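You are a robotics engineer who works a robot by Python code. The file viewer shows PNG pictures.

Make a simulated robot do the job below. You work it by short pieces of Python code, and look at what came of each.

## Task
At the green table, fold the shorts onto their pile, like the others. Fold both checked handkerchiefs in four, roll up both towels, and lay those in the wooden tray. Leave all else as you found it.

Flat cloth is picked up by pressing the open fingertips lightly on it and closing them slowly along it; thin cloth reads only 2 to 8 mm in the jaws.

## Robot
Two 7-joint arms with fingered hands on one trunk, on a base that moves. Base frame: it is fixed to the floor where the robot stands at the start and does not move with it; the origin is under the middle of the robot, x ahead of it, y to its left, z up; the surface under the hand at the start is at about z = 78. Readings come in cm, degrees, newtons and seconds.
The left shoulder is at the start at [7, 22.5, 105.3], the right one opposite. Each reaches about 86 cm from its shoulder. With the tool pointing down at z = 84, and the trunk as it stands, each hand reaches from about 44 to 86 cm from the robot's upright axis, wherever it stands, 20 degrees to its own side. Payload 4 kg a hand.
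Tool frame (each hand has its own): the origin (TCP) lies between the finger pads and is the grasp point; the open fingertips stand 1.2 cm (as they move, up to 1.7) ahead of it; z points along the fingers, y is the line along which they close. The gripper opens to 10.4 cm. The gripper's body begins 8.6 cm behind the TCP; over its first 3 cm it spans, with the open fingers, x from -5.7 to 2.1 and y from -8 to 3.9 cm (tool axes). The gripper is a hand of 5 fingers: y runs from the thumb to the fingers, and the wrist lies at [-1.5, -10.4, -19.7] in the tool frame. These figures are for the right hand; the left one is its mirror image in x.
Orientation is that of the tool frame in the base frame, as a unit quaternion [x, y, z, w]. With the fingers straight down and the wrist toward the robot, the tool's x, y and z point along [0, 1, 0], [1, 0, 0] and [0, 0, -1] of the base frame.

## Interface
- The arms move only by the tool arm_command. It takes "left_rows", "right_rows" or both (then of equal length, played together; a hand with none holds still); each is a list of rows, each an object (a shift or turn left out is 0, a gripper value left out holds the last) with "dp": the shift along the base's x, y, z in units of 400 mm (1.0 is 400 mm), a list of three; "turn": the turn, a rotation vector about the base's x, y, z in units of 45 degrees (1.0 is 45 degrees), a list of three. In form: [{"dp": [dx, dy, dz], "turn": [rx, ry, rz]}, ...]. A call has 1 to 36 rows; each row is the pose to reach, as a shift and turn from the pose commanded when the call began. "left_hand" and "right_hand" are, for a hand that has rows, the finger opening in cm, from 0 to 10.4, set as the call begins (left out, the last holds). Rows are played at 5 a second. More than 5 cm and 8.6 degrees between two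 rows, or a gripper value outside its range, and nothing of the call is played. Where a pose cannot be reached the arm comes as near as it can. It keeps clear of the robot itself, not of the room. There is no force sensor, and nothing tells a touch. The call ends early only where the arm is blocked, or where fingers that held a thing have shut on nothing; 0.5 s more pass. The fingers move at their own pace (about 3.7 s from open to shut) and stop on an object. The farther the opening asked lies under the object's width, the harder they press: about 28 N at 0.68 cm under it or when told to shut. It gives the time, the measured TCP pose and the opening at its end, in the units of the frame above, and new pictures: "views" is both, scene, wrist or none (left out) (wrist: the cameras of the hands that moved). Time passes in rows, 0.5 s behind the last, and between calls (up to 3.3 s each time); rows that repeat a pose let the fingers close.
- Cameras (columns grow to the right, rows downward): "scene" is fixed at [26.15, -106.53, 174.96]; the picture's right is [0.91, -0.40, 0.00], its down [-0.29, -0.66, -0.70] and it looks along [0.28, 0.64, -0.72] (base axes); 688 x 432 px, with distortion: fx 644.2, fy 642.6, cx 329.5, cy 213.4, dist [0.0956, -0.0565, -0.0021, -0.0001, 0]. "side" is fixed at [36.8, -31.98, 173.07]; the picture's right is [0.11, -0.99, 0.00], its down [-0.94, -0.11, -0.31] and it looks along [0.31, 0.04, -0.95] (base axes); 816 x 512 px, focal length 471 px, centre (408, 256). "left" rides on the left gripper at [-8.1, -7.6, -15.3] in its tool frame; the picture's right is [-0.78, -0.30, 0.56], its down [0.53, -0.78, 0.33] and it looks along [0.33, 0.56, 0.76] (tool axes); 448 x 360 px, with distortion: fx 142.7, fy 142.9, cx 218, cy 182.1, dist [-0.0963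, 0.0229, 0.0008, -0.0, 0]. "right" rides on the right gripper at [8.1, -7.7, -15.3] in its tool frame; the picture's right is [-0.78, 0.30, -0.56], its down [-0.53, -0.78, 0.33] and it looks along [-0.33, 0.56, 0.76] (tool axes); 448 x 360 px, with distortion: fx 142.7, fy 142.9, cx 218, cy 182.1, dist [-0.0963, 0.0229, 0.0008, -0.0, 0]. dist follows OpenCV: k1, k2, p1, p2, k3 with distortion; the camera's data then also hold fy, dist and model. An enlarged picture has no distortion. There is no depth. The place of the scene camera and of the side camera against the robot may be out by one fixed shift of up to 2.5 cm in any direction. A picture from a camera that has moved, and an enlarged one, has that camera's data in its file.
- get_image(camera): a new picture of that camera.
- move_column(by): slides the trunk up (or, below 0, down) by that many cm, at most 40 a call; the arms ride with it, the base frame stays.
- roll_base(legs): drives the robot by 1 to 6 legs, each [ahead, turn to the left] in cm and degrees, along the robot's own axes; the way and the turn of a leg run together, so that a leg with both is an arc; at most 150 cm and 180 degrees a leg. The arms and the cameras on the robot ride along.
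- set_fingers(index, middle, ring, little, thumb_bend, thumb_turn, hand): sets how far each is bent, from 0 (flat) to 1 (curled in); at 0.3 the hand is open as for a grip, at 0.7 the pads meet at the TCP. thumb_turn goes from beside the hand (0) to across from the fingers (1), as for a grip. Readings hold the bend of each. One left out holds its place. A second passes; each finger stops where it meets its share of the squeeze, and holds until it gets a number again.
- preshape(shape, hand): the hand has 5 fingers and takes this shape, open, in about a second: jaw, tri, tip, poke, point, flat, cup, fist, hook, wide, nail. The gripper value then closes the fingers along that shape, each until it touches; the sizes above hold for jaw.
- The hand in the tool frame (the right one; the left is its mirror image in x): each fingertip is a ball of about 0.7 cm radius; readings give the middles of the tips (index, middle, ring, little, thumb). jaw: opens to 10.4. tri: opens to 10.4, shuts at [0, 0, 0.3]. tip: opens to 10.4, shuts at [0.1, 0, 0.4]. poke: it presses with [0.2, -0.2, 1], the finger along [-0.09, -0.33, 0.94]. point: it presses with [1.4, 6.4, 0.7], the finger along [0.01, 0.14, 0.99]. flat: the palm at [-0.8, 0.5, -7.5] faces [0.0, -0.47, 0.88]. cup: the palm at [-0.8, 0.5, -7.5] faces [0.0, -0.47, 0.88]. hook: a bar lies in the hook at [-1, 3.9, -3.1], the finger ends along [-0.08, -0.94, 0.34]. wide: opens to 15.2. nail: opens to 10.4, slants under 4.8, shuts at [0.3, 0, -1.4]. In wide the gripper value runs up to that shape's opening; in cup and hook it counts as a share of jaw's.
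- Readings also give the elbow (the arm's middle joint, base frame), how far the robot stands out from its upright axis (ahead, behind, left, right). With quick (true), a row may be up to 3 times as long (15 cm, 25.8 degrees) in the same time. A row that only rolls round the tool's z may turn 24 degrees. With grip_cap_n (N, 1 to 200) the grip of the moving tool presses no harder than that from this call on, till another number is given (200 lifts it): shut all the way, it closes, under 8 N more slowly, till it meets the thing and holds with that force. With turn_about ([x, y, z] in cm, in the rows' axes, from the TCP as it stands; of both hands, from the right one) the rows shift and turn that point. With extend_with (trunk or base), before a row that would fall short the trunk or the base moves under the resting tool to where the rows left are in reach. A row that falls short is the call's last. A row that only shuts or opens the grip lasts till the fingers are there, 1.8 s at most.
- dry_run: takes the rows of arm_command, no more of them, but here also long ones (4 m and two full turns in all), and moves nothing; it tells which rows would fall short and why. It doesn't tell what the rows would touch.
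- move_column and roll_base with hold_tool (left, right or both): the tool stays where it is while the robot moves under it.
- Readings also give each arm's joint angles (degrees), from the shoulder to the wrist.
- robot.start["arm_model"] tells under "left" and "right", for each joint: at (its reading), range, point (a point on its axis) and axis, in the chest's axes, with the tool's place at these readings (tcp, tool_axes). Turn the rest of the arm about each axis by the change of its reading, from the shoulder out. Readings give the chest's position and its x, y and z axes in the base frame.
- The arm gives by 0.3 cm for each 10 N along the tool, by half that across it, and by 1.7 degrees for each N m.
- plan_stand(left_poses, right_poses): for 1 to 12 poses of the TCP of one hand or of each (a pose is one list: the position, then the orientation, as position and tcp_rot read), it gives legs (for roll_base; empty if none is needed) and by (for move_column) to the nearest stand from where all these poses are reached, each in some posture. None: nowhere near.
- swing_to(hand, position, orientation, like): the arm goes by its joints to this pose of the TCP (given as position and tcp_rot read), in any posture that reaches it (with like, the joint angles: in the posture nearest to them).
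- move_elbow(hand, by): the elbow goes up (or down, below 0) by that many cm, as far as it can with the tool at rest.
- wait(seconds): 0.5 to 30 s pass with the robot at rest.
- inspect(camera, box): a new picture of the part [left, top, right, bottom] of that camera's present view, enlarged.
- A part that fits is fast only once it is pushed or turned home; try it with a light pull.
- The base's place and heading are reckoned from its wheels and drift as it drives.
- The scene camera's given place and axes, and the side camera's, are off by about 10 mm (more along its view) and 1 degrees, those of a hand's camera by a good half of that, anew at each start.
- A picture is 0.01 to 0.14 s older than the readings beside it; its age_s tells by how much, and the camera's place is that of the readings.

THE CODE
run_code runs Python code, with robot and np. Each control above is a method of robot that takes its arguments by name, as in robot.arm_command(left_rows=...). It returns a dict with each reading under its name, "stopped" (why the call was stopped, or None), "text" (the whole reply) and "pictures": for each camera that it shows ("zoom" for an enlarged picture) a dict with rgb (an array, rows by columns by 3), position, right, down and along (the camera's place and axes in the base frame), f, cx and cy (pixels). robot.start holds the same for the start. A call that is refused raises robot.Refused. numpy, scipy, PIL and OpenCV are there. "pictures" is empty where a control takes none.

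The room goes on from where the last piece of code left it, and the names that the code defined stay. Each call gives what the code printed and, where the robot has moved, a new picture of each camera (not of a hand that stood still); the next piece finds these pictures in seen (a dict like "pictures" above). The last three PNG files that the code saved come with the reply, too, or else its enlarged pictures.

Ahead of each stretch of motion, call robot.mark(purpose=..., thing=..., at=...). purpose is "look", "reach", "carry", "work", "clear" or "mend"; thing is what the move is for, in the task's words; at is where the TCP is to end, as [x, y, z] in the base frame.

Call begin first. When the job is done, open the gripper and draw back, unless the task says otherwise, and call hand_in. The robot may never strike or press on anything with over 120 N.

Request:
begin()

```text
The code runs in /workdir/runs/start0.
clock: 0.0
left_position: [61.01, 2.89, 102.22]
left_tcp_rot: [0.707, 0.707, 0.0, 0.0]
left_gripper_width: 10.37
left_shape: jaw
left_bend: [0.3, 0.3, 0.3, 0.3, 0.3, 0.97]
left_fingertips: [[-0.63, 5.82, 0.35], [1.1, 5.89, 0.37], [2.79, 6.04, 0.01], [4.36, 5.74, -1.92], [0.07, -5.85, 0.18]]
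left_joint angles: [95.0, 16.5, -67.0, 84.7, 58.0, -98.4, 59.5]
left_elbow: [39.0, 30.1, 108.9]
right_position: [38.24, -37.38, 99.56]
right_tcp_rot: [0.706, 0.708, -0.002, -0.001]
right_gripper_width: 10.37
right_shape: jaw
right_bend: [0.3, 0.3, 0.3, 0.3, 0.3, 0.97]
right_fingertips: [[0.62, 5.79, 0.29], [-1.11, 5.95, 0.34], [-2.79, 5.86, 0.0], [-4.18, 5.68, -1.9], [0.04, -5.93, 0.13]]
right_joint angles: [29.1, 129.6, -19.4, 131.6, 108.0, -45.3, 29.7]
right_elbow: [-1.3, -48.3, 124.2]
trunk travel left (down, up): [-54.8, 39.2]
robot x, y, heading: [0.24, -0.37, -0.0]
stands out: [69.0, 27.0, 38.0, 56.0]
chest position: [0.01, -0.02, 105.32]
chest axes: [[1.0, 0.0, -0.0001], [0.0, 1.0, 0.0001], [0.0001, -0.0001, 1.0]]
at 0 s; pictures: scene, right, left, side
```

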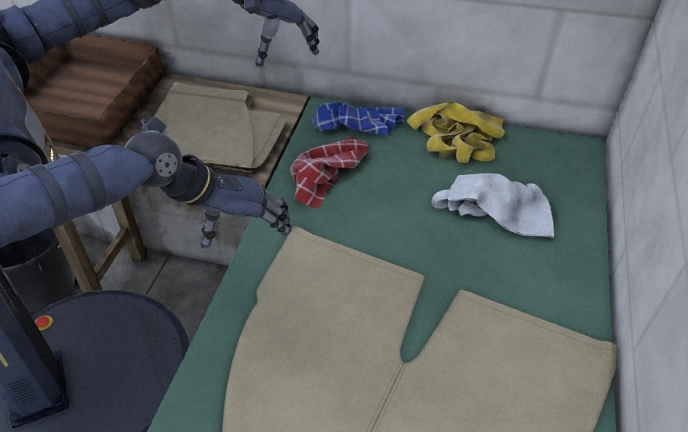

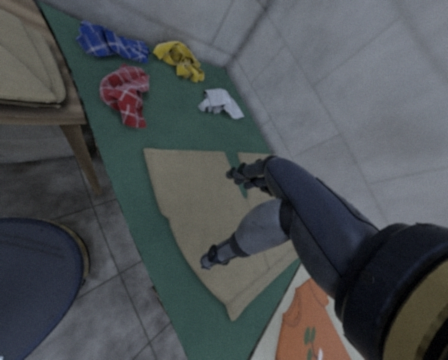

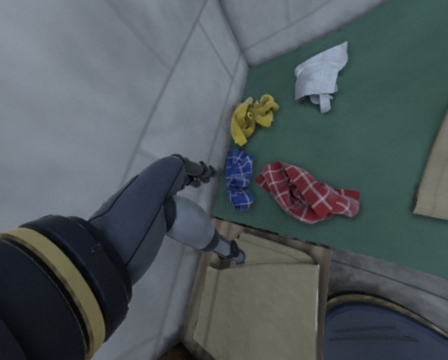

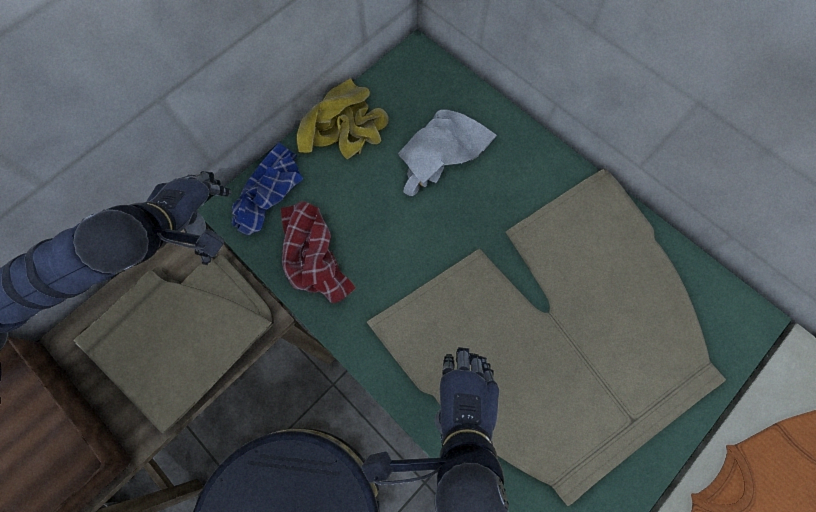

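```python
import numpy as np, cv2, json
from PIL import Image
from scipy.spatial.transform import Rotation as Rot
np.set_printoptions(precision=2, suppress=True, linewidth=150)
S=robot.start
print(S.keys())
for k,v in S['pictures'].items():
    print(k,{a:(b if a!='rgb' else b.shape) for a,b in v.items()})
print(S['arm_model'])
def save(name,rgb,sc=1):
    im=Image.fromarray(rgb)
    if sc!=1: im=im.resize((int(im.width*sc),int(im.height*sc)),Image.LANCZOS)
    im.save(name)
save('a.png',S['pictures']['side']['rgb'],2)
save('b.png',S['pictures']['scene']['rgb'],2)
```

```text
dict_keys(['stopped', 'text', 'clock', 'left_position', 'left_tcp_rot', 'left_gripper_width', 'left_shape', 'left_bend', 'left_fingertips', 'left_joint angles', 'left_elbow', 'right_position', 'right_tcp_rot', 'right_gripper_width', 'right_shape', 'right_bend', 'right_fingertips', 'right_joint angles', 'right_elbow', 'trunk travel left (down, up)', 'robot x, y, heading', 'stands out', 'chest position', 'chest axes', 'pictures', 'arm_model'])
scene {'position': array([  26.15, -106.53,  174.96]), 'right': array([ 0.91, -0.4 ,  0.  ]), 'down': array([-0.29, -0.66, -0.7 ]), 'along': array([ 0.28,  0.64, -0.72]), 'f': 644.2, 'cx': 329.5, 'cy': 213.4, 'fy': 642.6, 'dist': array([ 0.1 , -0.06, -0.  , -0.  ,  0.  ]), 'model': 'radial', 'age_s': 0.047, 'rgb': (432, 688, 3)}
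right {'position': array([ 30.6 , -29.25, 114.76]), 'right': array([ 0.3 , -0.77,  0.56]), 'down': array([-0.78, -0.54, -0.33]), 'along': array([ 0.55, -0.33, -0.76]), 'f': 142.7, 'cx': 218.0, 'cy': 182.1, 'fy': 142.9, 'dist': array([-0.1 ,  0.02,  0.  , -0.  ,  0.  ]), 'model': 'radial', 'age_s': 0.02, 'rgb': (360, 448, 3)}
left {'position': array([ 53.4 ,  -5.23, 117.45]), 'right': array([-0.3 , -0.78, -0.56]), 'down': array([-0.78,  0.53, -0.33]), 'along': array([ 0.55,  0.33, -0.76]), 'f': 142.7, 'cx': 218.0, 'cy': 182.1, 'fy': 142.9, 'dist': array([-0.1 ,  0.02,  0.  , -0.  ,  0.  ]), 'model': 'radial', 'age_s': 0.024, 'rgb': (360, 448, 3)}
side {'position': array([ 36.8 , -31.98, 173.07]), 'right': array([ 0.11, -0.99,  0.  ]), 'down': array([-0.94, -0.11, -0.31]), 'along': array([ 0.31,  0.04, -0.95]), 'f': 470.8, 'cx': 408.0, 'cy': 256.0, 'age_s': 0.024, 'rgb': (512, 816, 3)}
{'left': {'at': [94.98, 16.49, -66.97, 84.7, 58.03, -98.38, 59.55], 'range': [[-66.0, 170.0], [-23.0, 147.0], [-147.0, 147.0], [2.0, 144.0], [-164.0, 164.0], [-115.0, 115.0], [-172.0, 172.0]], 'point': [[6.99, 15.51, 0.01], [6.99, 22.51, 0.0], [16.44, 25.32, 0.83], [38.96, 30.11, 3.58], [43.93, 22.39, 7.82], [50.54, 4.42, 16.64], [53.85, 4.42, 12.25]], 'axis': [[0.0, -1.0, 0.0001], [-0.087, 0.0001, 0.9962], [-0.9552, -0.2838, -0.0834], [0.1907, -0.3753, -0.9071], [-0.3134, 0.8524, -0.4185], [-0.6882, -0.5075, -0.5185], [-0.6017, -0.0001, 0.7987]], 'slides': [False, False, False, False, False, False, False], 'tcp': [60.98, 2.92, -3.08], 'tool_axes': [[-0.0007, 1.0, -0.0005], [1.0, 0.0007, -0.0002], [-0.0002, -0.0005, -1.0]]}, 'right': {'at': [29.11, 129.61, -19.37, 131.57, 108.01, -45.31, 29.67], 'range': [[-66.0, 170.0], [-23.0, 147.0], [-147.0, 147.0], [2.0, 144.0], [-164.0, 164.0], [-115.0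, 115.0], [-172.0, 172.0]], 'point': [[6.99, -15.49, 0.01], [6.99, -22.49, 0.01], [3.91, -30.11, 5.53], [-1.35, -48.33, 18.87], [8.52, -46.26, 18.09], [27.82, -38.82, 14.02], [31.12, -38.83, 9.62]], 'axis': [[0.0, -1.0, 0.0001], [-0.8736, -0.0001, -0.4866], [-0.3102, -0.7704, 0.5571], [-0.0638, 0.6015, 0.7963], [0.9155, 0.3529, -0.1932], [0.3975, -0.8675, 0.299], [0.5996, -0.001, -0.8003]], 'slides': [False, False, False, False, False, False, False], 'tcp': [38.21, -37.36, -5.73], 'tool_axes': [[-0.0016, 1.0, -0.0024], [1.0, 0.0016, -0.0027], [-0.0027, -0.0024, -1.0]]}}
at 0 s; pictures: a.png, b.png
```

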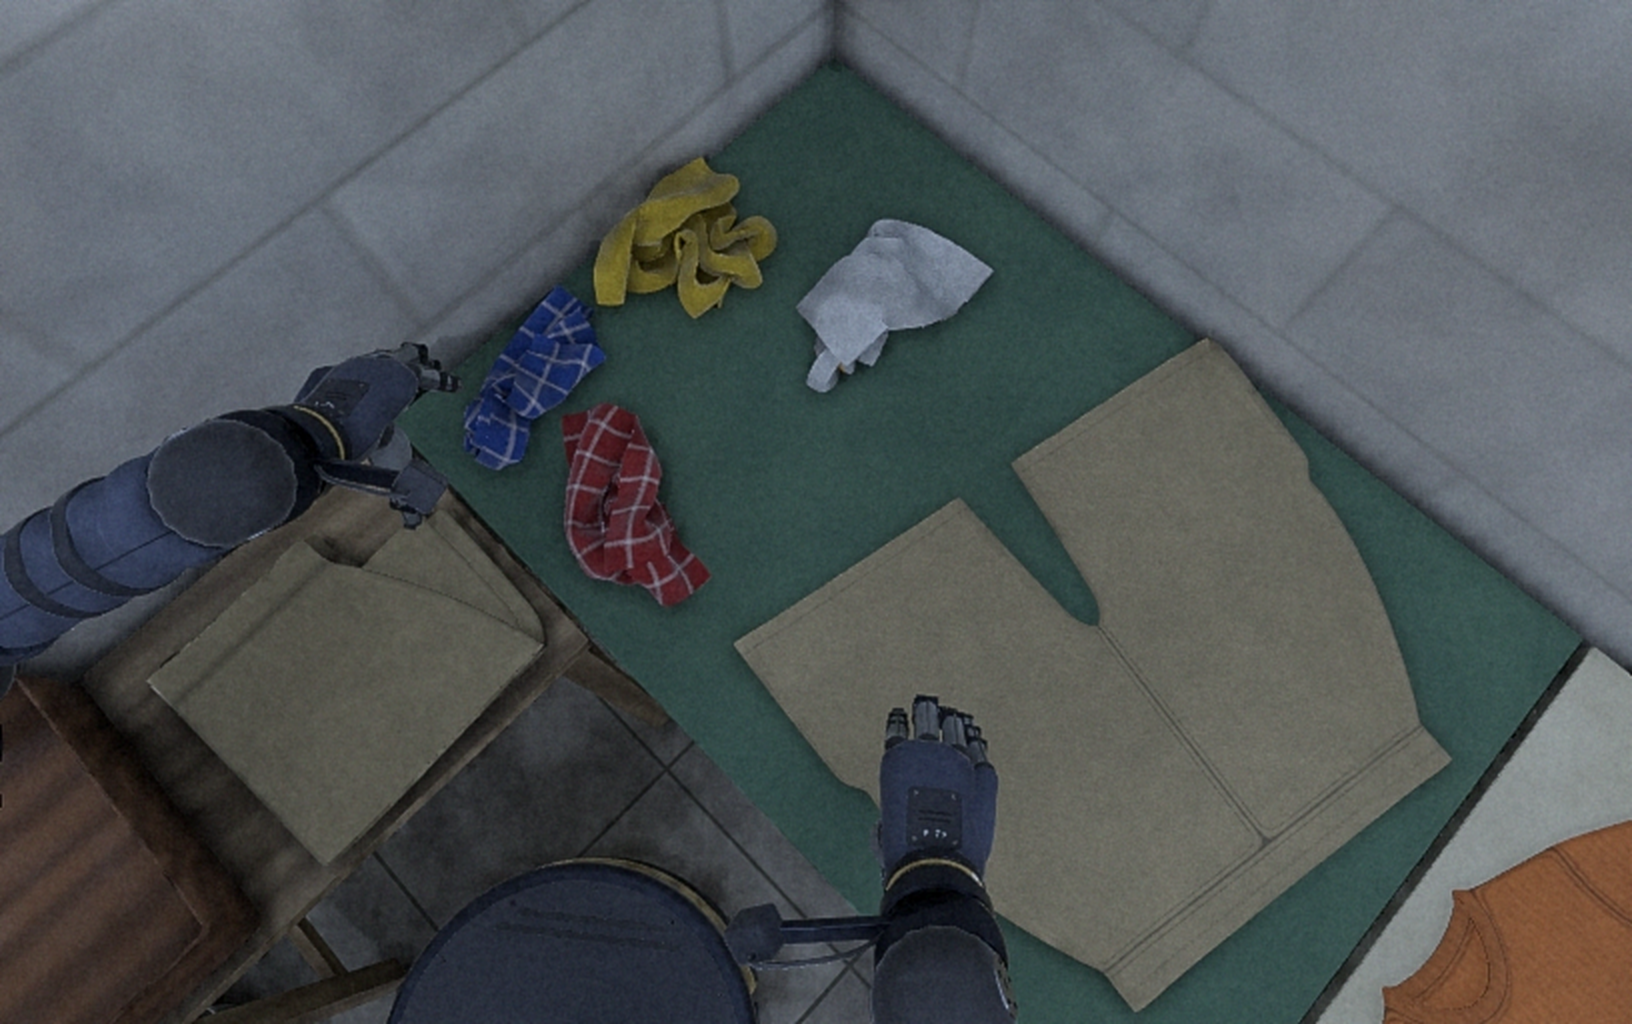

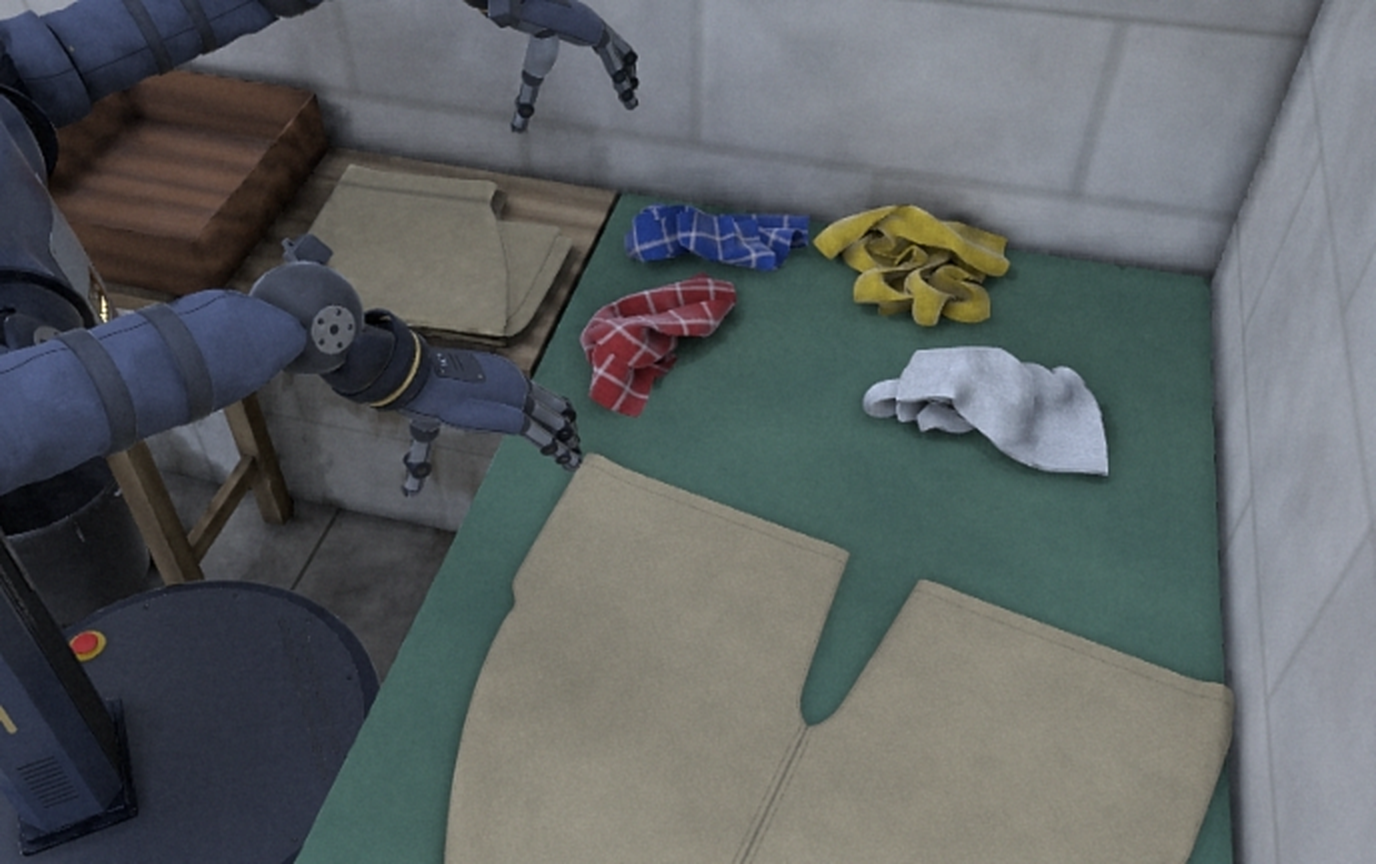

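```python
def cam_R(c): 
    R=np.array([c['right'],c['down'],c['along']],float)
    U,_,Vt=np.linalg.svd(R); return U@Vt
def camK(c):
    return np.array([[c['f'],0,c['cx']],[0,c.get('fy',c['f']),c['cy']],[0,0,1.]]), (np.array(c['dist'],float) if c.get('dist') is not None else np.zeros(5))
def ray(c,uv):
    K,d=camK(c)
    p=cv2.undistortPointsIter(np.array(uv,float).reshape(-1,1,2),K,d,None,None,(cv2.TERM_CRITERIA_COUNT|cv2.TERM_CRITERIA_EPS,100,1e-9)).reshape(-1,2)
    v=np.c_[p,np.ones(len(p))]@cam_R(c)
    return v/np.linalg.norm(v,axis=1,keepdims=True)
def onz(c,uv,z):
    v=ray(c,uv); o=np.array(c['position'],float)
    P=o+v*((z-o[2])/v[:,2:3])
    return P[0] if np.ndim(uv)==1 else P
def proj(c,P):
    K,d=camK(c); X=(np.atleast_2d(P)-np.array(c['position']))@cam_R(c).T
    x=X[:,0]/X[:,2]; y=X[:,1]/X[:,2]; r2=x*x+y*y
    k=1+d[0]*r2+d[1]*r2*r2+d[4]*r2**3
    xd=x*k+2*d[2]*x*y+d[3]*(r2+2*x*x); yd=y*k+d[2]*(r2+2*y*y)+2*d[3]*x*y
    uv=np.c_[K[0,0]*xd+K[0,2],K[1,1]*yd+K[1,2]]
    uv[X[:,2]<=0]=-1e4
    return uv[0] if np.ndim(P)==1 else uv
def tri(obs):
    A=np.zeros((3,3));b=np.zeros(3);L=[]
    for c,uv in obs:
        v=ray(c,uv)[0];o=np.array(c['position'],float);M=np.eye(3)-np.outer(v,v);A+=M;b+=M@o;L.append((M,o))
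    P=np.linalg.solve(A,b)
    return P,np.array([np.linalg.norm(M@(P-o)) for M,o in L])
P0=S['pictures']
for k in P0: print(k,[repr(P0[k][a].tolist()) for a in ('position','right','down','along')])
sd,sc=P0['side'],P0['scene']
pairs={'hemL_out':((735,643),(592,453)),'hemL_in':((960,498),(850,552)),'hemR_in':((1012,464),(921,579)),'hemR_out':((1208,339),(1231,687)),'crotch':((1098,627),(808,724)),'corner':((835,62),(1213,276)),'whitecorner':((993,270),(1108,475)),'pile_c':((149,682),(351,165)),'pile2':((305,541),(495,182))}
for k,(a,b) in pairs.items():
    print(k,*tri([(sd,np.array(a)/2-.25),(sc,np.array(b)/2-.25)]))
r=robot.inspect(camera='side',box=[50,230,310,450]); print(r['text']); save('a.png',r['pictures']['zoom']['rgb'])
r=robot.inspect(camera='scene',box=[130,60,320,190]); save('b.png',r['pictures']['zoom']['rgb'])
r=robot.inspect(camera='left',box=[170,200,350,360]); save('c.png',r['pictures']['zoom']['rgb'])
```

```text
scene ['[26.15, -106.53, 174.96]', '[0.9146, -0.4045, 0.0]', '[-0.2902, -0.6563, -0.6965]', '[0.2817, 0.637, -0.7176]']
right ['[30.6, -29.25, 114.76]', '[0.2996, -0.7739, 0.5579]', '[-0.7765, -0.5377, -0.3287]', '[0.5543, -0.3347, -0.7621]']
left ['[53.4, -5.23, 117.45]', '[-0.2951, -0.777, -0.556]', '[-0.778, 0.5333, -0.3323]', '[0.5547, 0.3344, -0.7618]']
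side ['[36.8, -31.98, 173.07]', '[0.1126, -0.9936, 0.0]', '[-0.9434, -0.1069, -0.3139]', '[0.3119, 0.0354, -0.9495]']
hemL_out [ 54.45 -22.16  79.35] [1.47 1.47]
hemL_in [ 72.41 -43.65  78.74] [1.24 1.24]
hemR_in [ 76.94 -49.    78.57] [1.19 1.19]
hemR_out [ 93.93 -69.89  79.72] [1.19 1.19]
crotch [ 59.94 -58.41  78.99] [1.14 1.14]
corner [131.3  -24.07  77.03] [1.83 1.83]
whitecorner [100.55 -45.58  78.87] [1.08 1.08]
pile_c [44.13 32.22 82.82] [1.79 1.79]
pile2 [59.38 21.87 82.49] [1.59 1.59]
2.33 times; it has an f, cx and cy of its own
at 0 s; pictures: a.png, b.png, c.png
```

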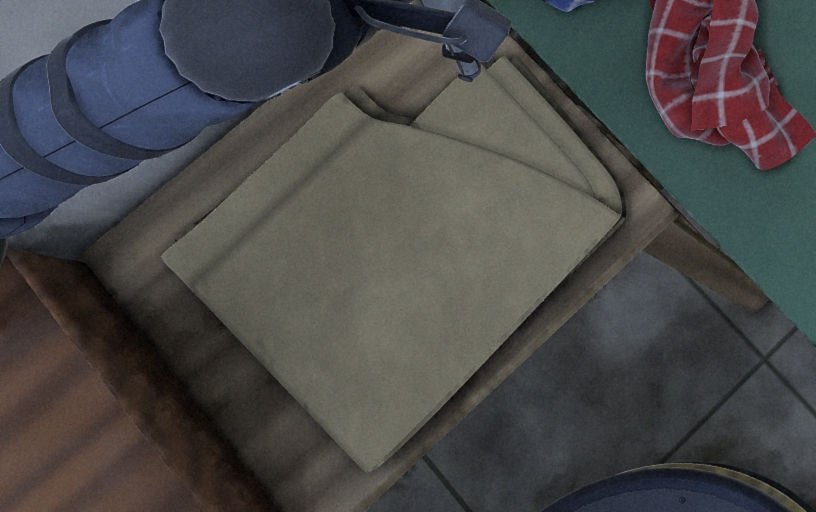

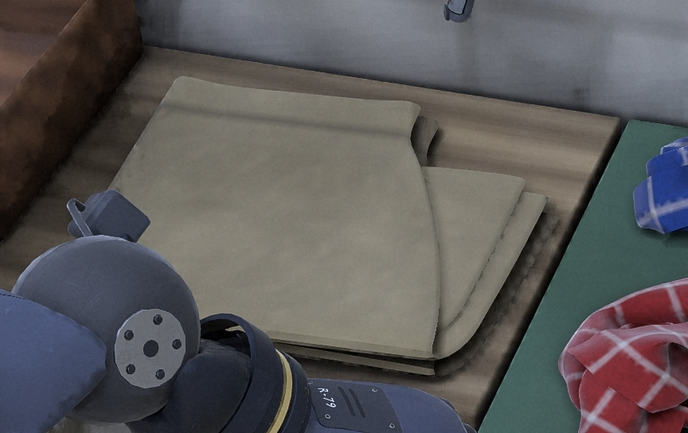

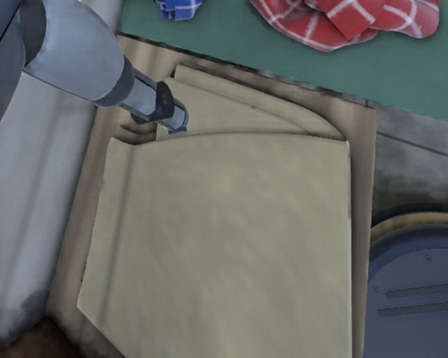

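```python
save('a.png',P0['left']['rgb'],3.5)
save('b.png',P0['right']['rgb'],3.5)
```

```text
at 0 s; pictures: a.png, b.png
```

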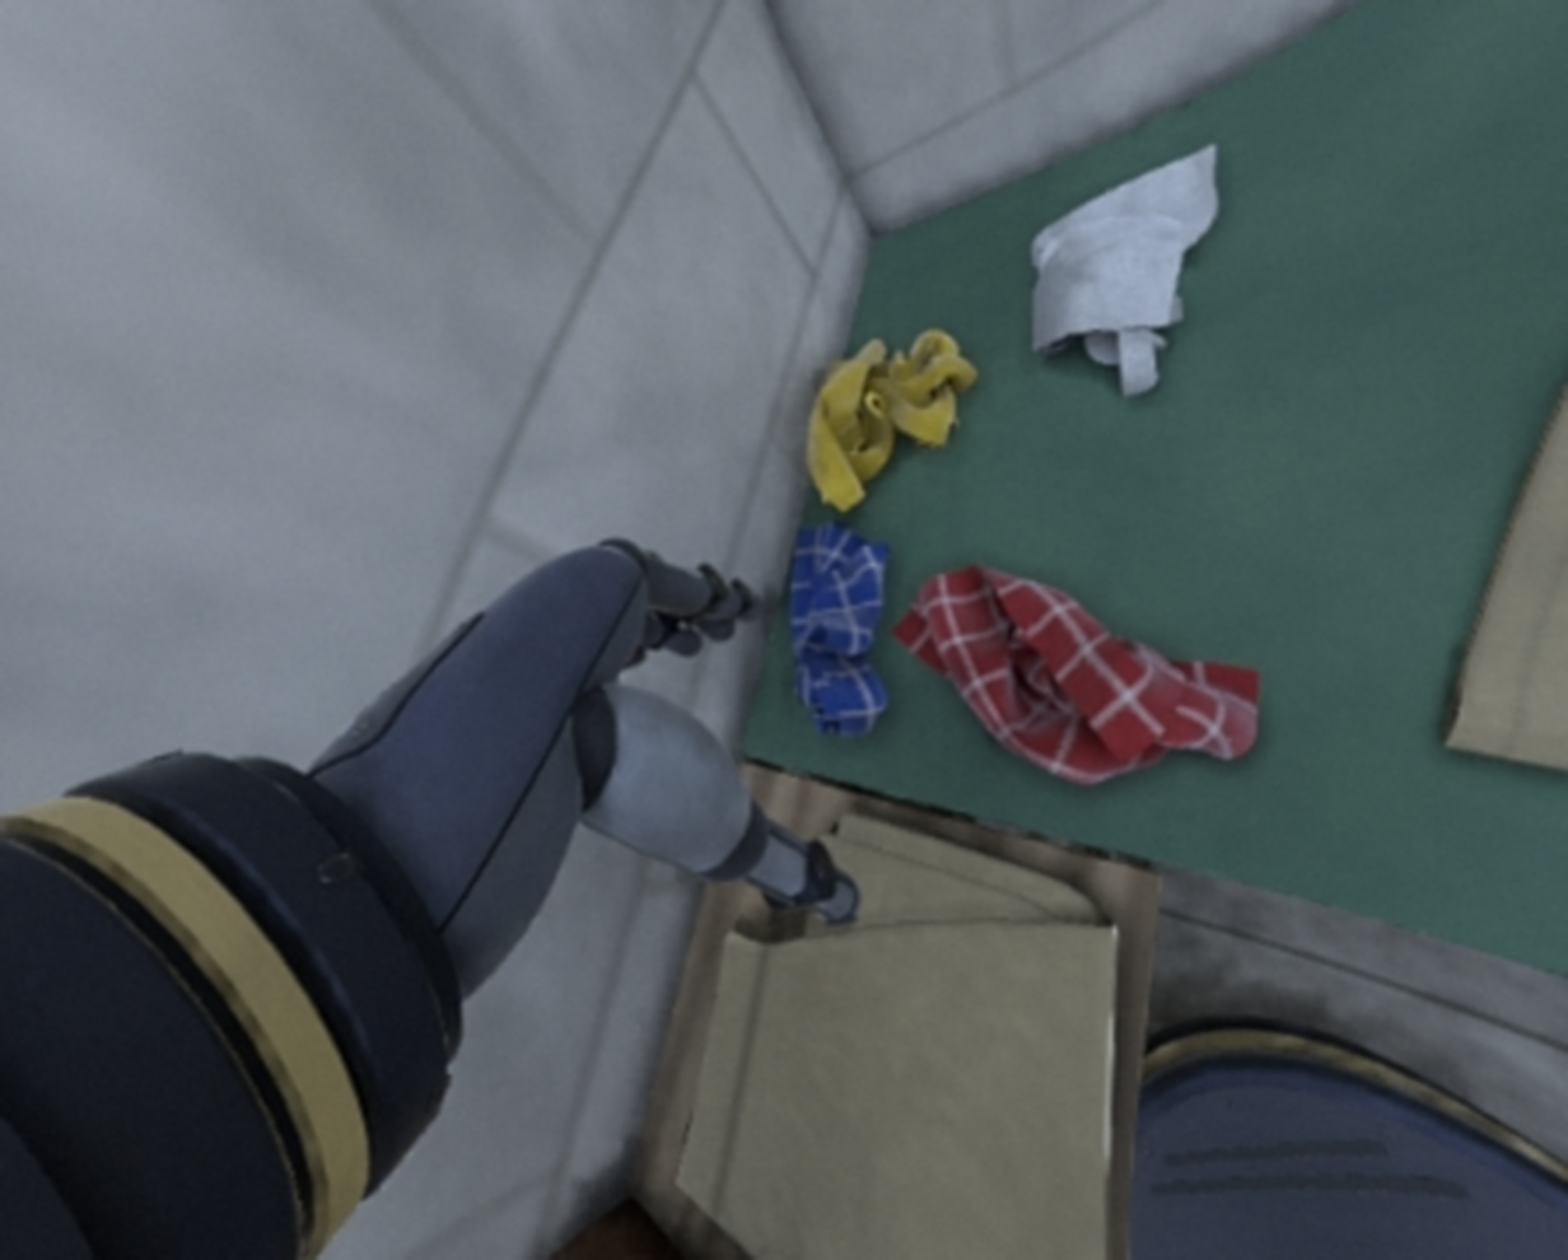

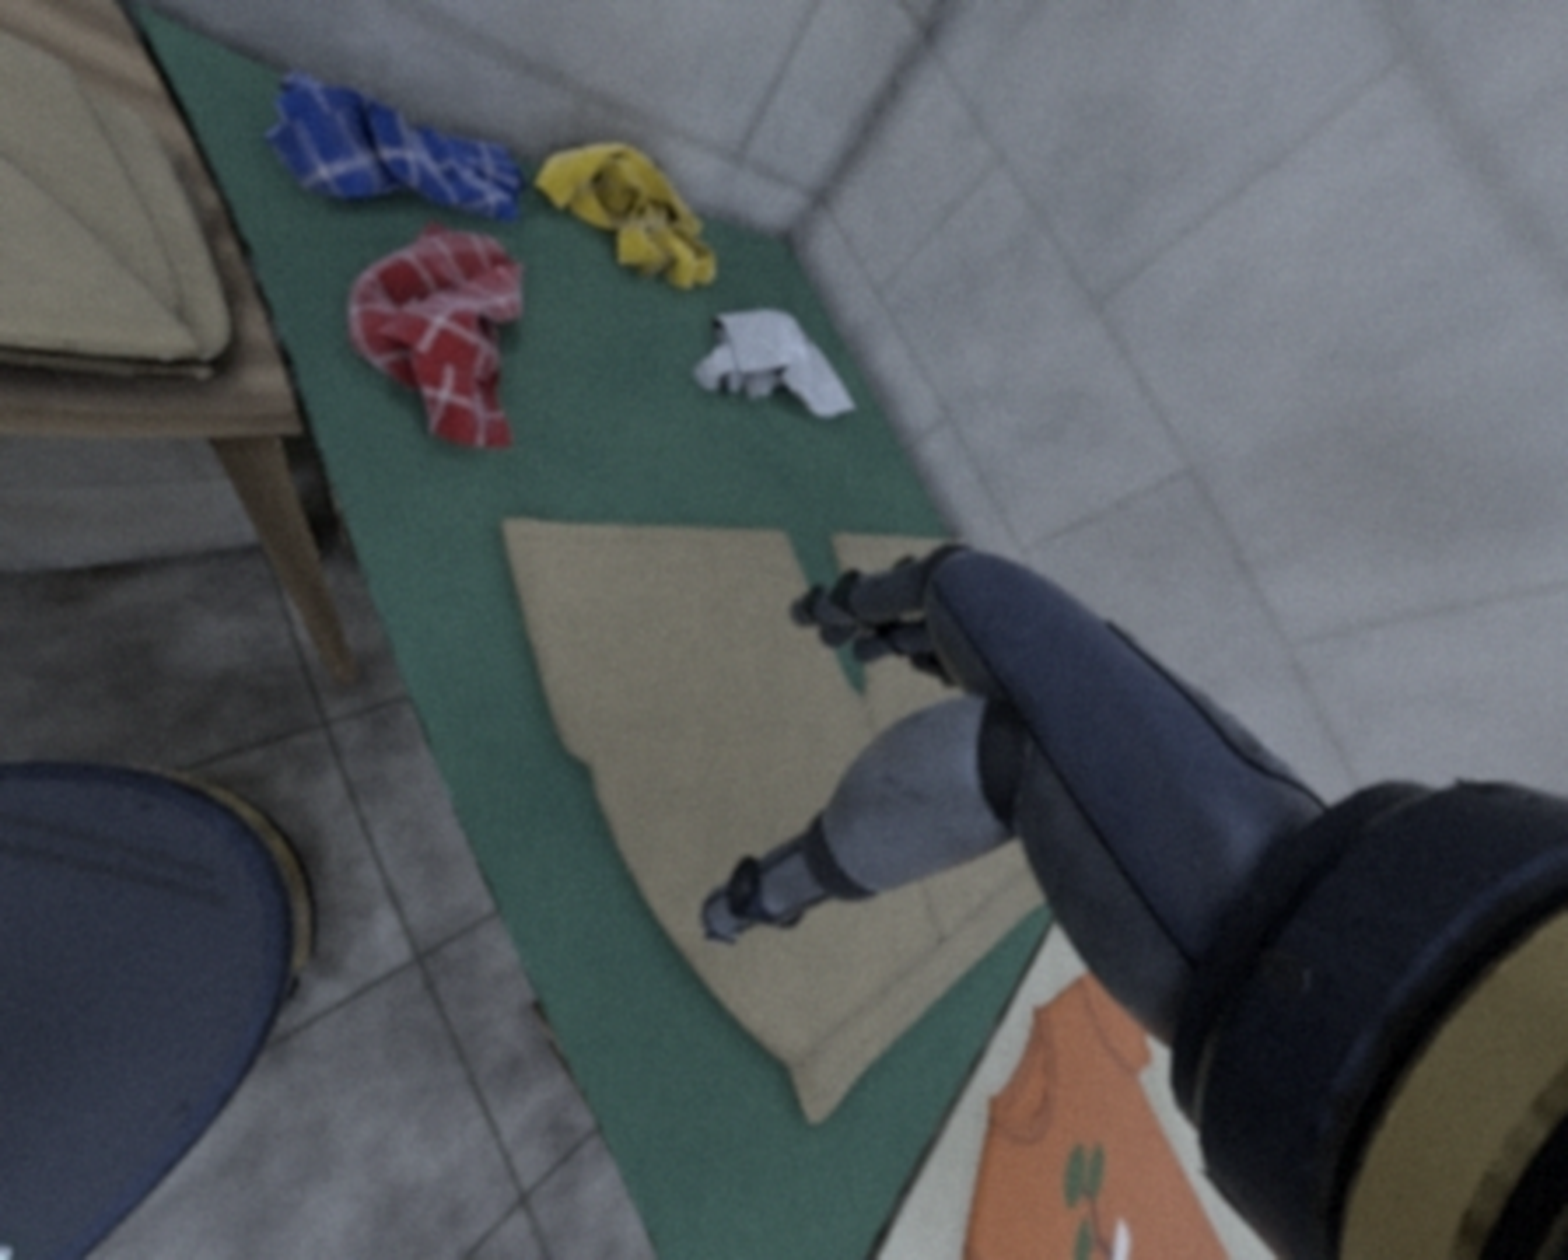

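```python
def tips(r,h):
    R=Rot.from_quat(r[h+'_tcp_rot']); return np.array(r[h+'_position'])+R.apply(np.array(r[h+'_fingertips']))
def zoom(cam,box):
    return robot.inspect(camera=cam,box=[int(b) for b in box])['pictures']['zoom']
def mark_pts(c,P,col=(255,0,0)):
    im=c['rgb'].copy()
    for u,v in proj(c,np.atleast_2d(P)):
        if abs(u)<5000: cv2.circle(im,(int(round(u)),int(round(v))),2,col,-1)
    return im
TL,TR=tips(S,'left'),tips(S,'right'); print(TL,TR)
z1=zoom('scene',[230,0,340,70]); z2=zoom('scene',[190,185,300,255]); z3=zoom('side',[140,160,280,270]); z4=zoom('side',[410,330,530,400])
for z in (z1,z2,z3,z4): print({a:b for a,b in z.items() if a!='rgb'}, z['rgb'].shape)
save('a.png',np.vstack([mark_pts(z1,TL),mark_pts(z2,TR)]))
save('b.png',mark_pts(z3,TL)); save('c.png',mark_pts(z4,TR))
```

```text
[[ 66.83   2.26 101.87]
 [ 66.9    3.99 101.85]
 [ 67.05   5.68 102.21]
 [ 66.75   7.25 104.14]
 [ 55.16   2.96 102.04]] [[ 44.03 -36.74  99.24]
 [ 44.19 -38.47  99.2 ]
 [ 44.11 -40.15  99.54]
 [ 43.94 -41.54 101.44]
 [ 32.31 -37.36  99.46]]
{'position': array([  26.15, -106.53,  174.96]), 'right': array([ 0.91, -0.4 ,  0.  ]), 'down': array([-0.29, -0.66, -0.7 ]), 'along': array([ 0.28,  0.64, -0.72]), 'f': 4049.4, 'cx': 621.6, 'cy': 1329.2, 'age_s': 0.047} (433, 688, 3)
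{'position': array([  26.15, -106.53,  174.96]), 'right': array([ 0.91, -0.4 ,  0.  ]), 'down': array([-0.29, -0.66, -0.7 ]), 'along': array([ 0.28,  0.64, -0.72]), 'f': 3974.3, 'cx': 863.2, 'cy': 175.6, 'age_s': 0.047} (433, 688, 3)
{'position': array([ 36.8 , -31.98, 173.07]), 'right': array([ 0.11, -0.99,  0.  ]), 'down': array([-0.94, -0.11, -0.31]), 'along': array([ 0.31,  0.04, -0.95]), 'f': 2191.5, 'cx': 1329.6, 'cy': 446.8, 'age_s': 0.024} (512, 816, 3)
{'position': array([ 36.8 , -31.98, 173.07]), 'right': array([ 0.11, -0.99,  0.  ]), 'down': array([-0.94, -0.11, -0.31]), 'along': array([ 0.31,  0.04, -0.95]), 'f': 3201.6, 'cx': -13.6, 'cy': -485.2, 'age_s': 0.024} (512, 816, 3)
at 0 s; pictures: a.png, b.png, c.png
```

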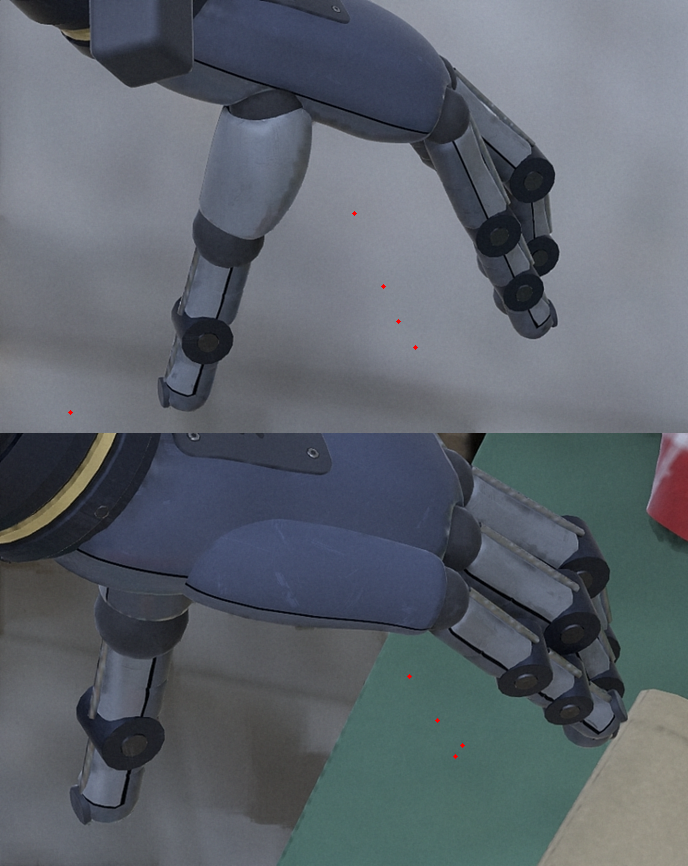

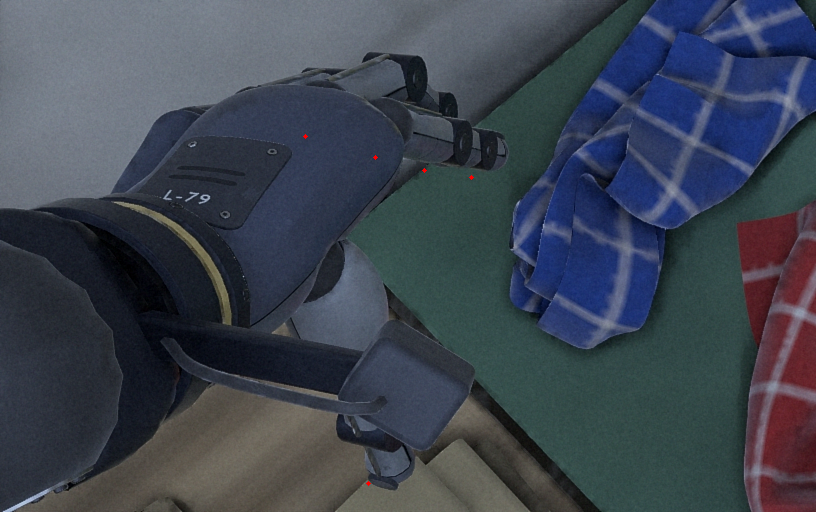

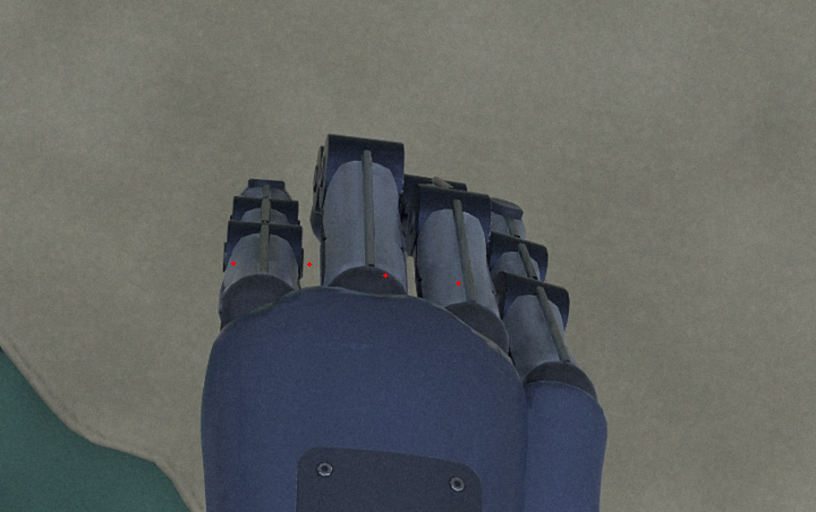

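```python
from scipy.optimize import least_squares
def f2(p): return np.array(p)/2-.25
def f35(p): return (np.array(p)+.5)/3.5-.5
pts={ # name:(on table offset or None, {cam:uv})
'hemL_out':(0.3,dict(side=(735,643),scene=(592,453),left=(1447,744),right=(503,520))),
'hemL_in':(0.3,dict(side=(960,498),scene=(850,552),right=(786,531))),
'hemR_in':(0.3,dict(side=(1012,464),scene=(921,579),right=(832,535))),
'hemR_out':(None,dict(side=(1208,339),scene=(1231,687))),
'crotch':(0.3,dict(side=(1098,627),scene=(808,724),right=(862,697))),
'wn':(0.3,dict(side=(1137,1011),right=(817,1123))),
'wc':(0.3,dict(side=(1267,841),right=(942,941))),
'corner':(0,dict(side=(835,62),scene=(1213,276),left=(872,235),right=(788,233))),
'white':(None,dict(side=(993,270),scene=(1108,475),left=(1215,145),right=(855,408))),
'pile1':(None,dict(side=(149,682),scene=(351,165),left=(677,1184))),
'pile2':(None,dict(side=(305,541),scene=(495,182),left=(728,932))),
'pile3':(None,dict(side=(545,648),scene=(507,335),left=(1115,928),right=(197,357))),
'red':(None,dict(side=(710,577),scene=(638,417),left=(1258,671),right=(512,443))),
'nl':(0,dict(scene=(620,193),left=(745,757),right=(135,8))),
}
names=['scene','side','left','right']
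def adj(c,p):
    R=Rot.from_rotvec(np.radians(p[3:6])).as_matrix()@cam_R(c)   # small turn in camera axes
    d=dict(c); d['right'],d['down'],d['along']=R
    d['position']=np.array(c['position'])+p[:3]@cam_R(c); return d
known=[('scene',z1,TL[4],(189,388)),('scene',z1,TL[0],(533,318)),('scene',z2,TR[4],(110,365)),('scene',z2,TR[3],(595,288)),
       ('side',z3,TL[4],(390,465)),('side',z3,TL[0],(490,150)),('side',z4,TR[0],(266,203)),('side',z4,TR[3],(502,222)),
       ('left',P0['left'],TL[4],f35((835,897))),('right',P0['right'],TR[4],f35((727,912)))]
def uvof(k,uv): return f2(uv) if k in('scene','side') else f35(uv)
X0=np.array([tri([(P0[k],uvof(k,uv)) for k,uv in o.items()])[0] for _,o in pts.values()])
def res(x):
    C={k:x[6*i:6*i+6] for i,k in enumerate(names)}; zt=x[24]; X=x[25:].reshape(-1,3); r=[]
    cams={k:adj(P0[k],C[k]) for k in names}
    for (off,o),P in zip(pts.values(),X):
        for k,uv in o.items(): r+=list((proj(cams[k],P)-uvof(k,uv))/0.7)
        if off is not None: r.append((P[2]-zt-off)/0.15)
    for k,c,P,uv in known:
        s=5 if k in('scene','side') else 1.5
        r+=list((proj(adj(c,C[k]),P)-uv)/s)
    for k in names:
        r+=list(C[k][:3]/(1.8 if k in('scene','side') else 0.5))+list(C[k][3:]/(1 if k in('scene','side') else 0.6))
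    return np.array(r)
sol=least_squares(res,np.r_[np.zeros(24),78,X0.ravel()],loss='soft_l1')
CAL={k:sol.x[6*i:6*i+6] for i,k in enumerate(names)}
print(CAL,sol.x[24],np.sqrt(np.mean(sol.fun**2)))
for k,P in zip(pts,sol.x[25:].reshape(-1,3)): print(k,P)
print(sol.fun.round(1))
```

```text
{'scene': array([-2.5 , -0.15,  0.31,  0.41,  0.54,  0.2 ]), 'side': array([-0.67,  2.27, -0.21, -0.84,  0.02, -0.44]), 'left': array([-0.4 , -0.04,  0.37,  0.39,  0.16,  0.03]), 'right': array([-0.45, -0.17,  0.65,  0.07, -0.01, -0.74])} 78.51009754076225 0.7441130245195694
hemL_out [ 52.12 -21.24  78.85]
hemL_in [ 70.01 -42.77  78.79]
hemR_in [ 74.44 -48.13  78.78]
hemR_out [ 91.18 -68.87  80.35]
crotch [ 57.68 -57.45  78.77]
wn [ 23.14 -61.23  78.87]
wc [ 38.76 -73.36  78.78]
corner [127.41 -23.75  78.52]
white [ 97.37 -44.88  79.78]
pile1 [42.06 35.18 80.24]
pile2 [57.52 23.64 81.02]
pile3 [49.49 -2.56 80.27]
red [ 58.85 -17.74  78.23]
nl [71.71 18.54 78.53]
[ 0.4  0.3 -1.3  0.2 -0.2 -1.  -0.2 -0.1  0.2 -0.3  0.1  0.1 -0.1  0.7  0.2 -0.2 -0.1  0.3  0.1 -0.1  0.5 -0.4 -0.2  0.1 -0.9 -0.5  0.3 -0.1 -0.4
 -0.5  0.1  1.2 -0.3 -0.3  0.6  0.  -2.4 -0.2  0.4 -0.2  0.1  0.7 -0.2 -0.2 -0.3 -0.7 -0.3  0.   0.3  0.2  0.3  4.   0.1 -0.2  2.4  1.2 -1.   0.1
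 -0.  -0.3  0.6  0.2 -0.2 -0.3  0.2 -0.3  0.  -0.3  0.2  1.9 -0.1  0.4  0.7 -1.  -0.7 -1.5  0.6  0.1  0.5  2.  -0.3  0.8 -0.   0.2 -0.9 -0.1  0.2
 -0.6  0.7  0.8  0.7  0.6 -0.9 -0.8  0.1  0.1 -0.2 -0.8 -0.1  0.2  0.2  0.1  0.8  0.1  0.3 -1.9  0.4  0.6  0.5  0.8 -1.3 -0.  -0.5  0.2 -0.5 -0.1
 -1.4 -0.1  0.2  0.4  0.5  0.2 -0.4  1.3 -0.1 -0.8  0.  -0.4 -0.8 -0.1  0.7  0.7  0.3  0.  -0.9 -0.3  1.3  0.1 -0.  -1.2]
at 0 s; pictures: none, as the robot has not moved
```

```python
TH=np.radians(-37.2); ZT=78.4
RT=Rot.from_euler('z',TH).as_matrix()
def B(p): return np.asarray(p,float)@RT.T      # table frame -> base
def T(p): return np.asarray(p,float)@RT        # base -> table frame
def cal(c,k): return adj(c,CAL[k])
def ortho(c,xr=(-30,125),yr=(-90,75),z=None,s=6,grid=10,lab=True):
    z=ZT+.3 if z is None else z
    xs=np.arange(xr[1],xr[0],-1/s); ys=np.arange(yr[1],yr[0],-1/s)
    XX,YY=np.meshgrid(xs,ys,indexing='ij')
    P=B(np.c_[XX.ravel(),YY.ravel(),np.full(XX.size,z)])
    uv=proj(c,P)
    X=(P-np.array(c['position']))@cam_R(c).T
    bad=(np.hypot(X[:,0],X[:,1])>2.6*X[:,2]); uv[bad]=-1e4
    uv=uv.astype(np.float32).reshape(*XX.shape,2)
    im=cv2.remap(c['rgb'],uv[...,0],uv[...,1],cv2.INTER_CUBIC)
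    im=np.clip(255*(im/255.)**0.75,0,255).astype(np.uint8)
    if grid:
        ov=im.copy()
        for x in range(int(np.ceil(xr[0]/grid))*grid,int(xr[1])+1,grid):
            r=int(round((xr[1]-x)*s)); cv2.line(ov,(0,r),(im.shape[1],r),(255,255,255),1)
        for y in range(int(np.ceil(yr[0]/grid))*grid,int(yr[1])+1,grid):
            q=int(round((yr[1]-y)*s)); cv2.line(ov,(q,0),(q,im.shape[0]),(255,255,255),1)
        im=cv2.addWeighted(ov,.25,im,.75,0)
        for x in range(int(np.ceil(xr[0]/grid))*grid,int(xr[1])+1,grid):
            cv2.putText(im,str(x),(2,int((xr[1]-x)*s)-2),0,.42,(255,255,0),1)
        for y in range(int(np.ceil(yr[0]/grid))*grid,int(yr[1])+1,grid):
            cv2.putText(im,str(y),(int((yr[1]-y)*s)+2,12),0,.42,(0,255,255),1)
    return im
save('a.png',ortho(cal(P0['side'],'side'),s=7))
save('b.png',ortho(cal(P0['scene'],'scene'),s=7))
for k,P in zip(pts,sol.x[25:].reshape(-1,3)): print(k,T(P))
print(T(S['left_position']),T(S['right_position']))
```

```text
hemL_out [54.36 14.59 78.85]
hemL_in [81.63  8.26 78.79]
hemR_in [88.4   6.67 78.78]
hemR_out [114.26   0.27  80.35]
crotch [ 80.68 -10.88  78.77]
wn [ 55.45 -34.78  78.87]
wc [ 75.23 -35.    78.78]
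corner [115.84  58.12  78.52]
white [104.69  23.13  79.78]
pile1 [12.23 53.46 80.24]
pile2 [31.52 53.61 81.02]
pile3 [40.97 27.89 80.27]
red [57.6  21.45 78.23]
nl [45.91 58.13 78.53]
[ 46.85  39.19 102.22] [53.06 -6.65 99.56]
at 0 s; pictures: a.png, b.png
```

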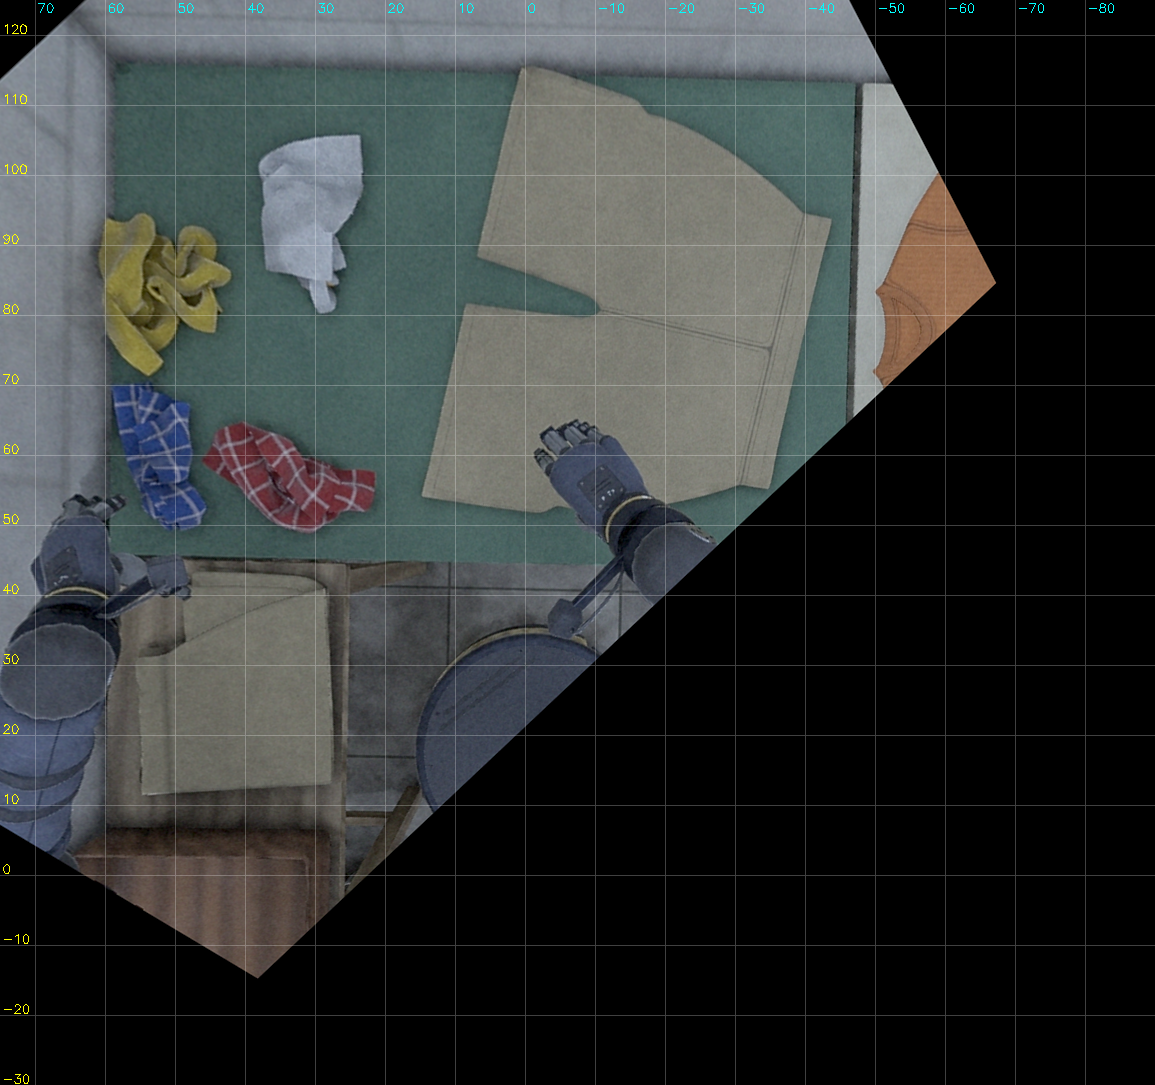

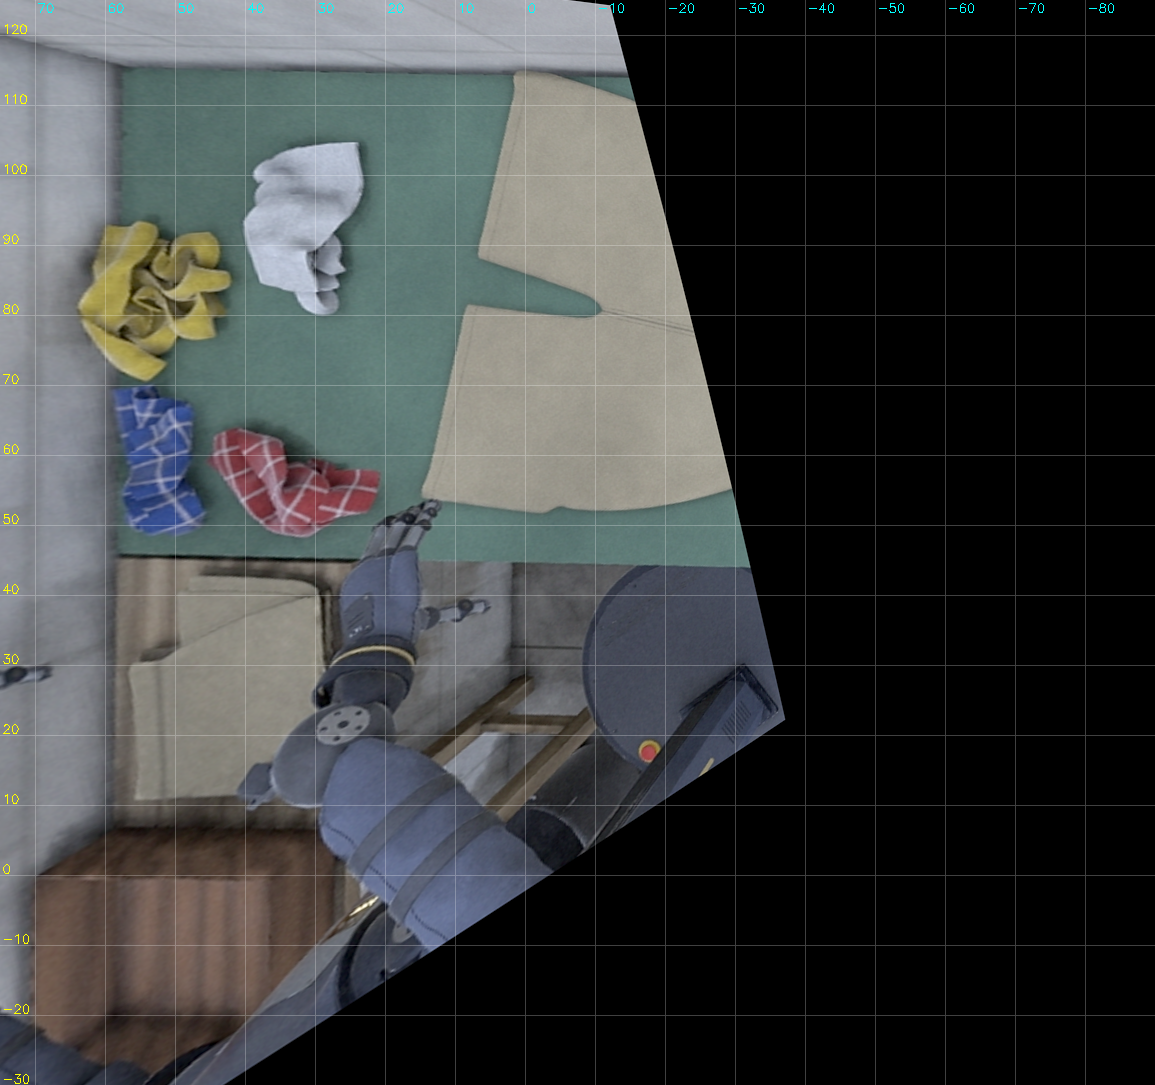

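```python
TH=np.radians(-38.4); RT=Rot.from_euler('z',TH).as_matrix()
def br(im,g=.75): return np.clip(255*(im/255.)**g,0,255).astype(np.uint8)
a=zoom('side',[215,130,375,310]); b=zoom('side',[285,65,505,205]); c=zoom('scene',[280,90,420,215]); d=zoom('scene',[395,90,565,245])
save('a.png',np.vstack([br(a['rgb']),br(b['rgb'])]),1.4)
save('b.png',np.vstack([br(c['rgb']),br(d['rgb'])]),1.6)
e=zoom('scene',[270,215,440,320]); f=zoom('scene',[520,300,640,375])
save('c.png',np.vstack([br(e['rgb']),br(f['rgb'])]),1.4)
```

```text
at 0 s; pictures: a.png, b.png, c.png
```

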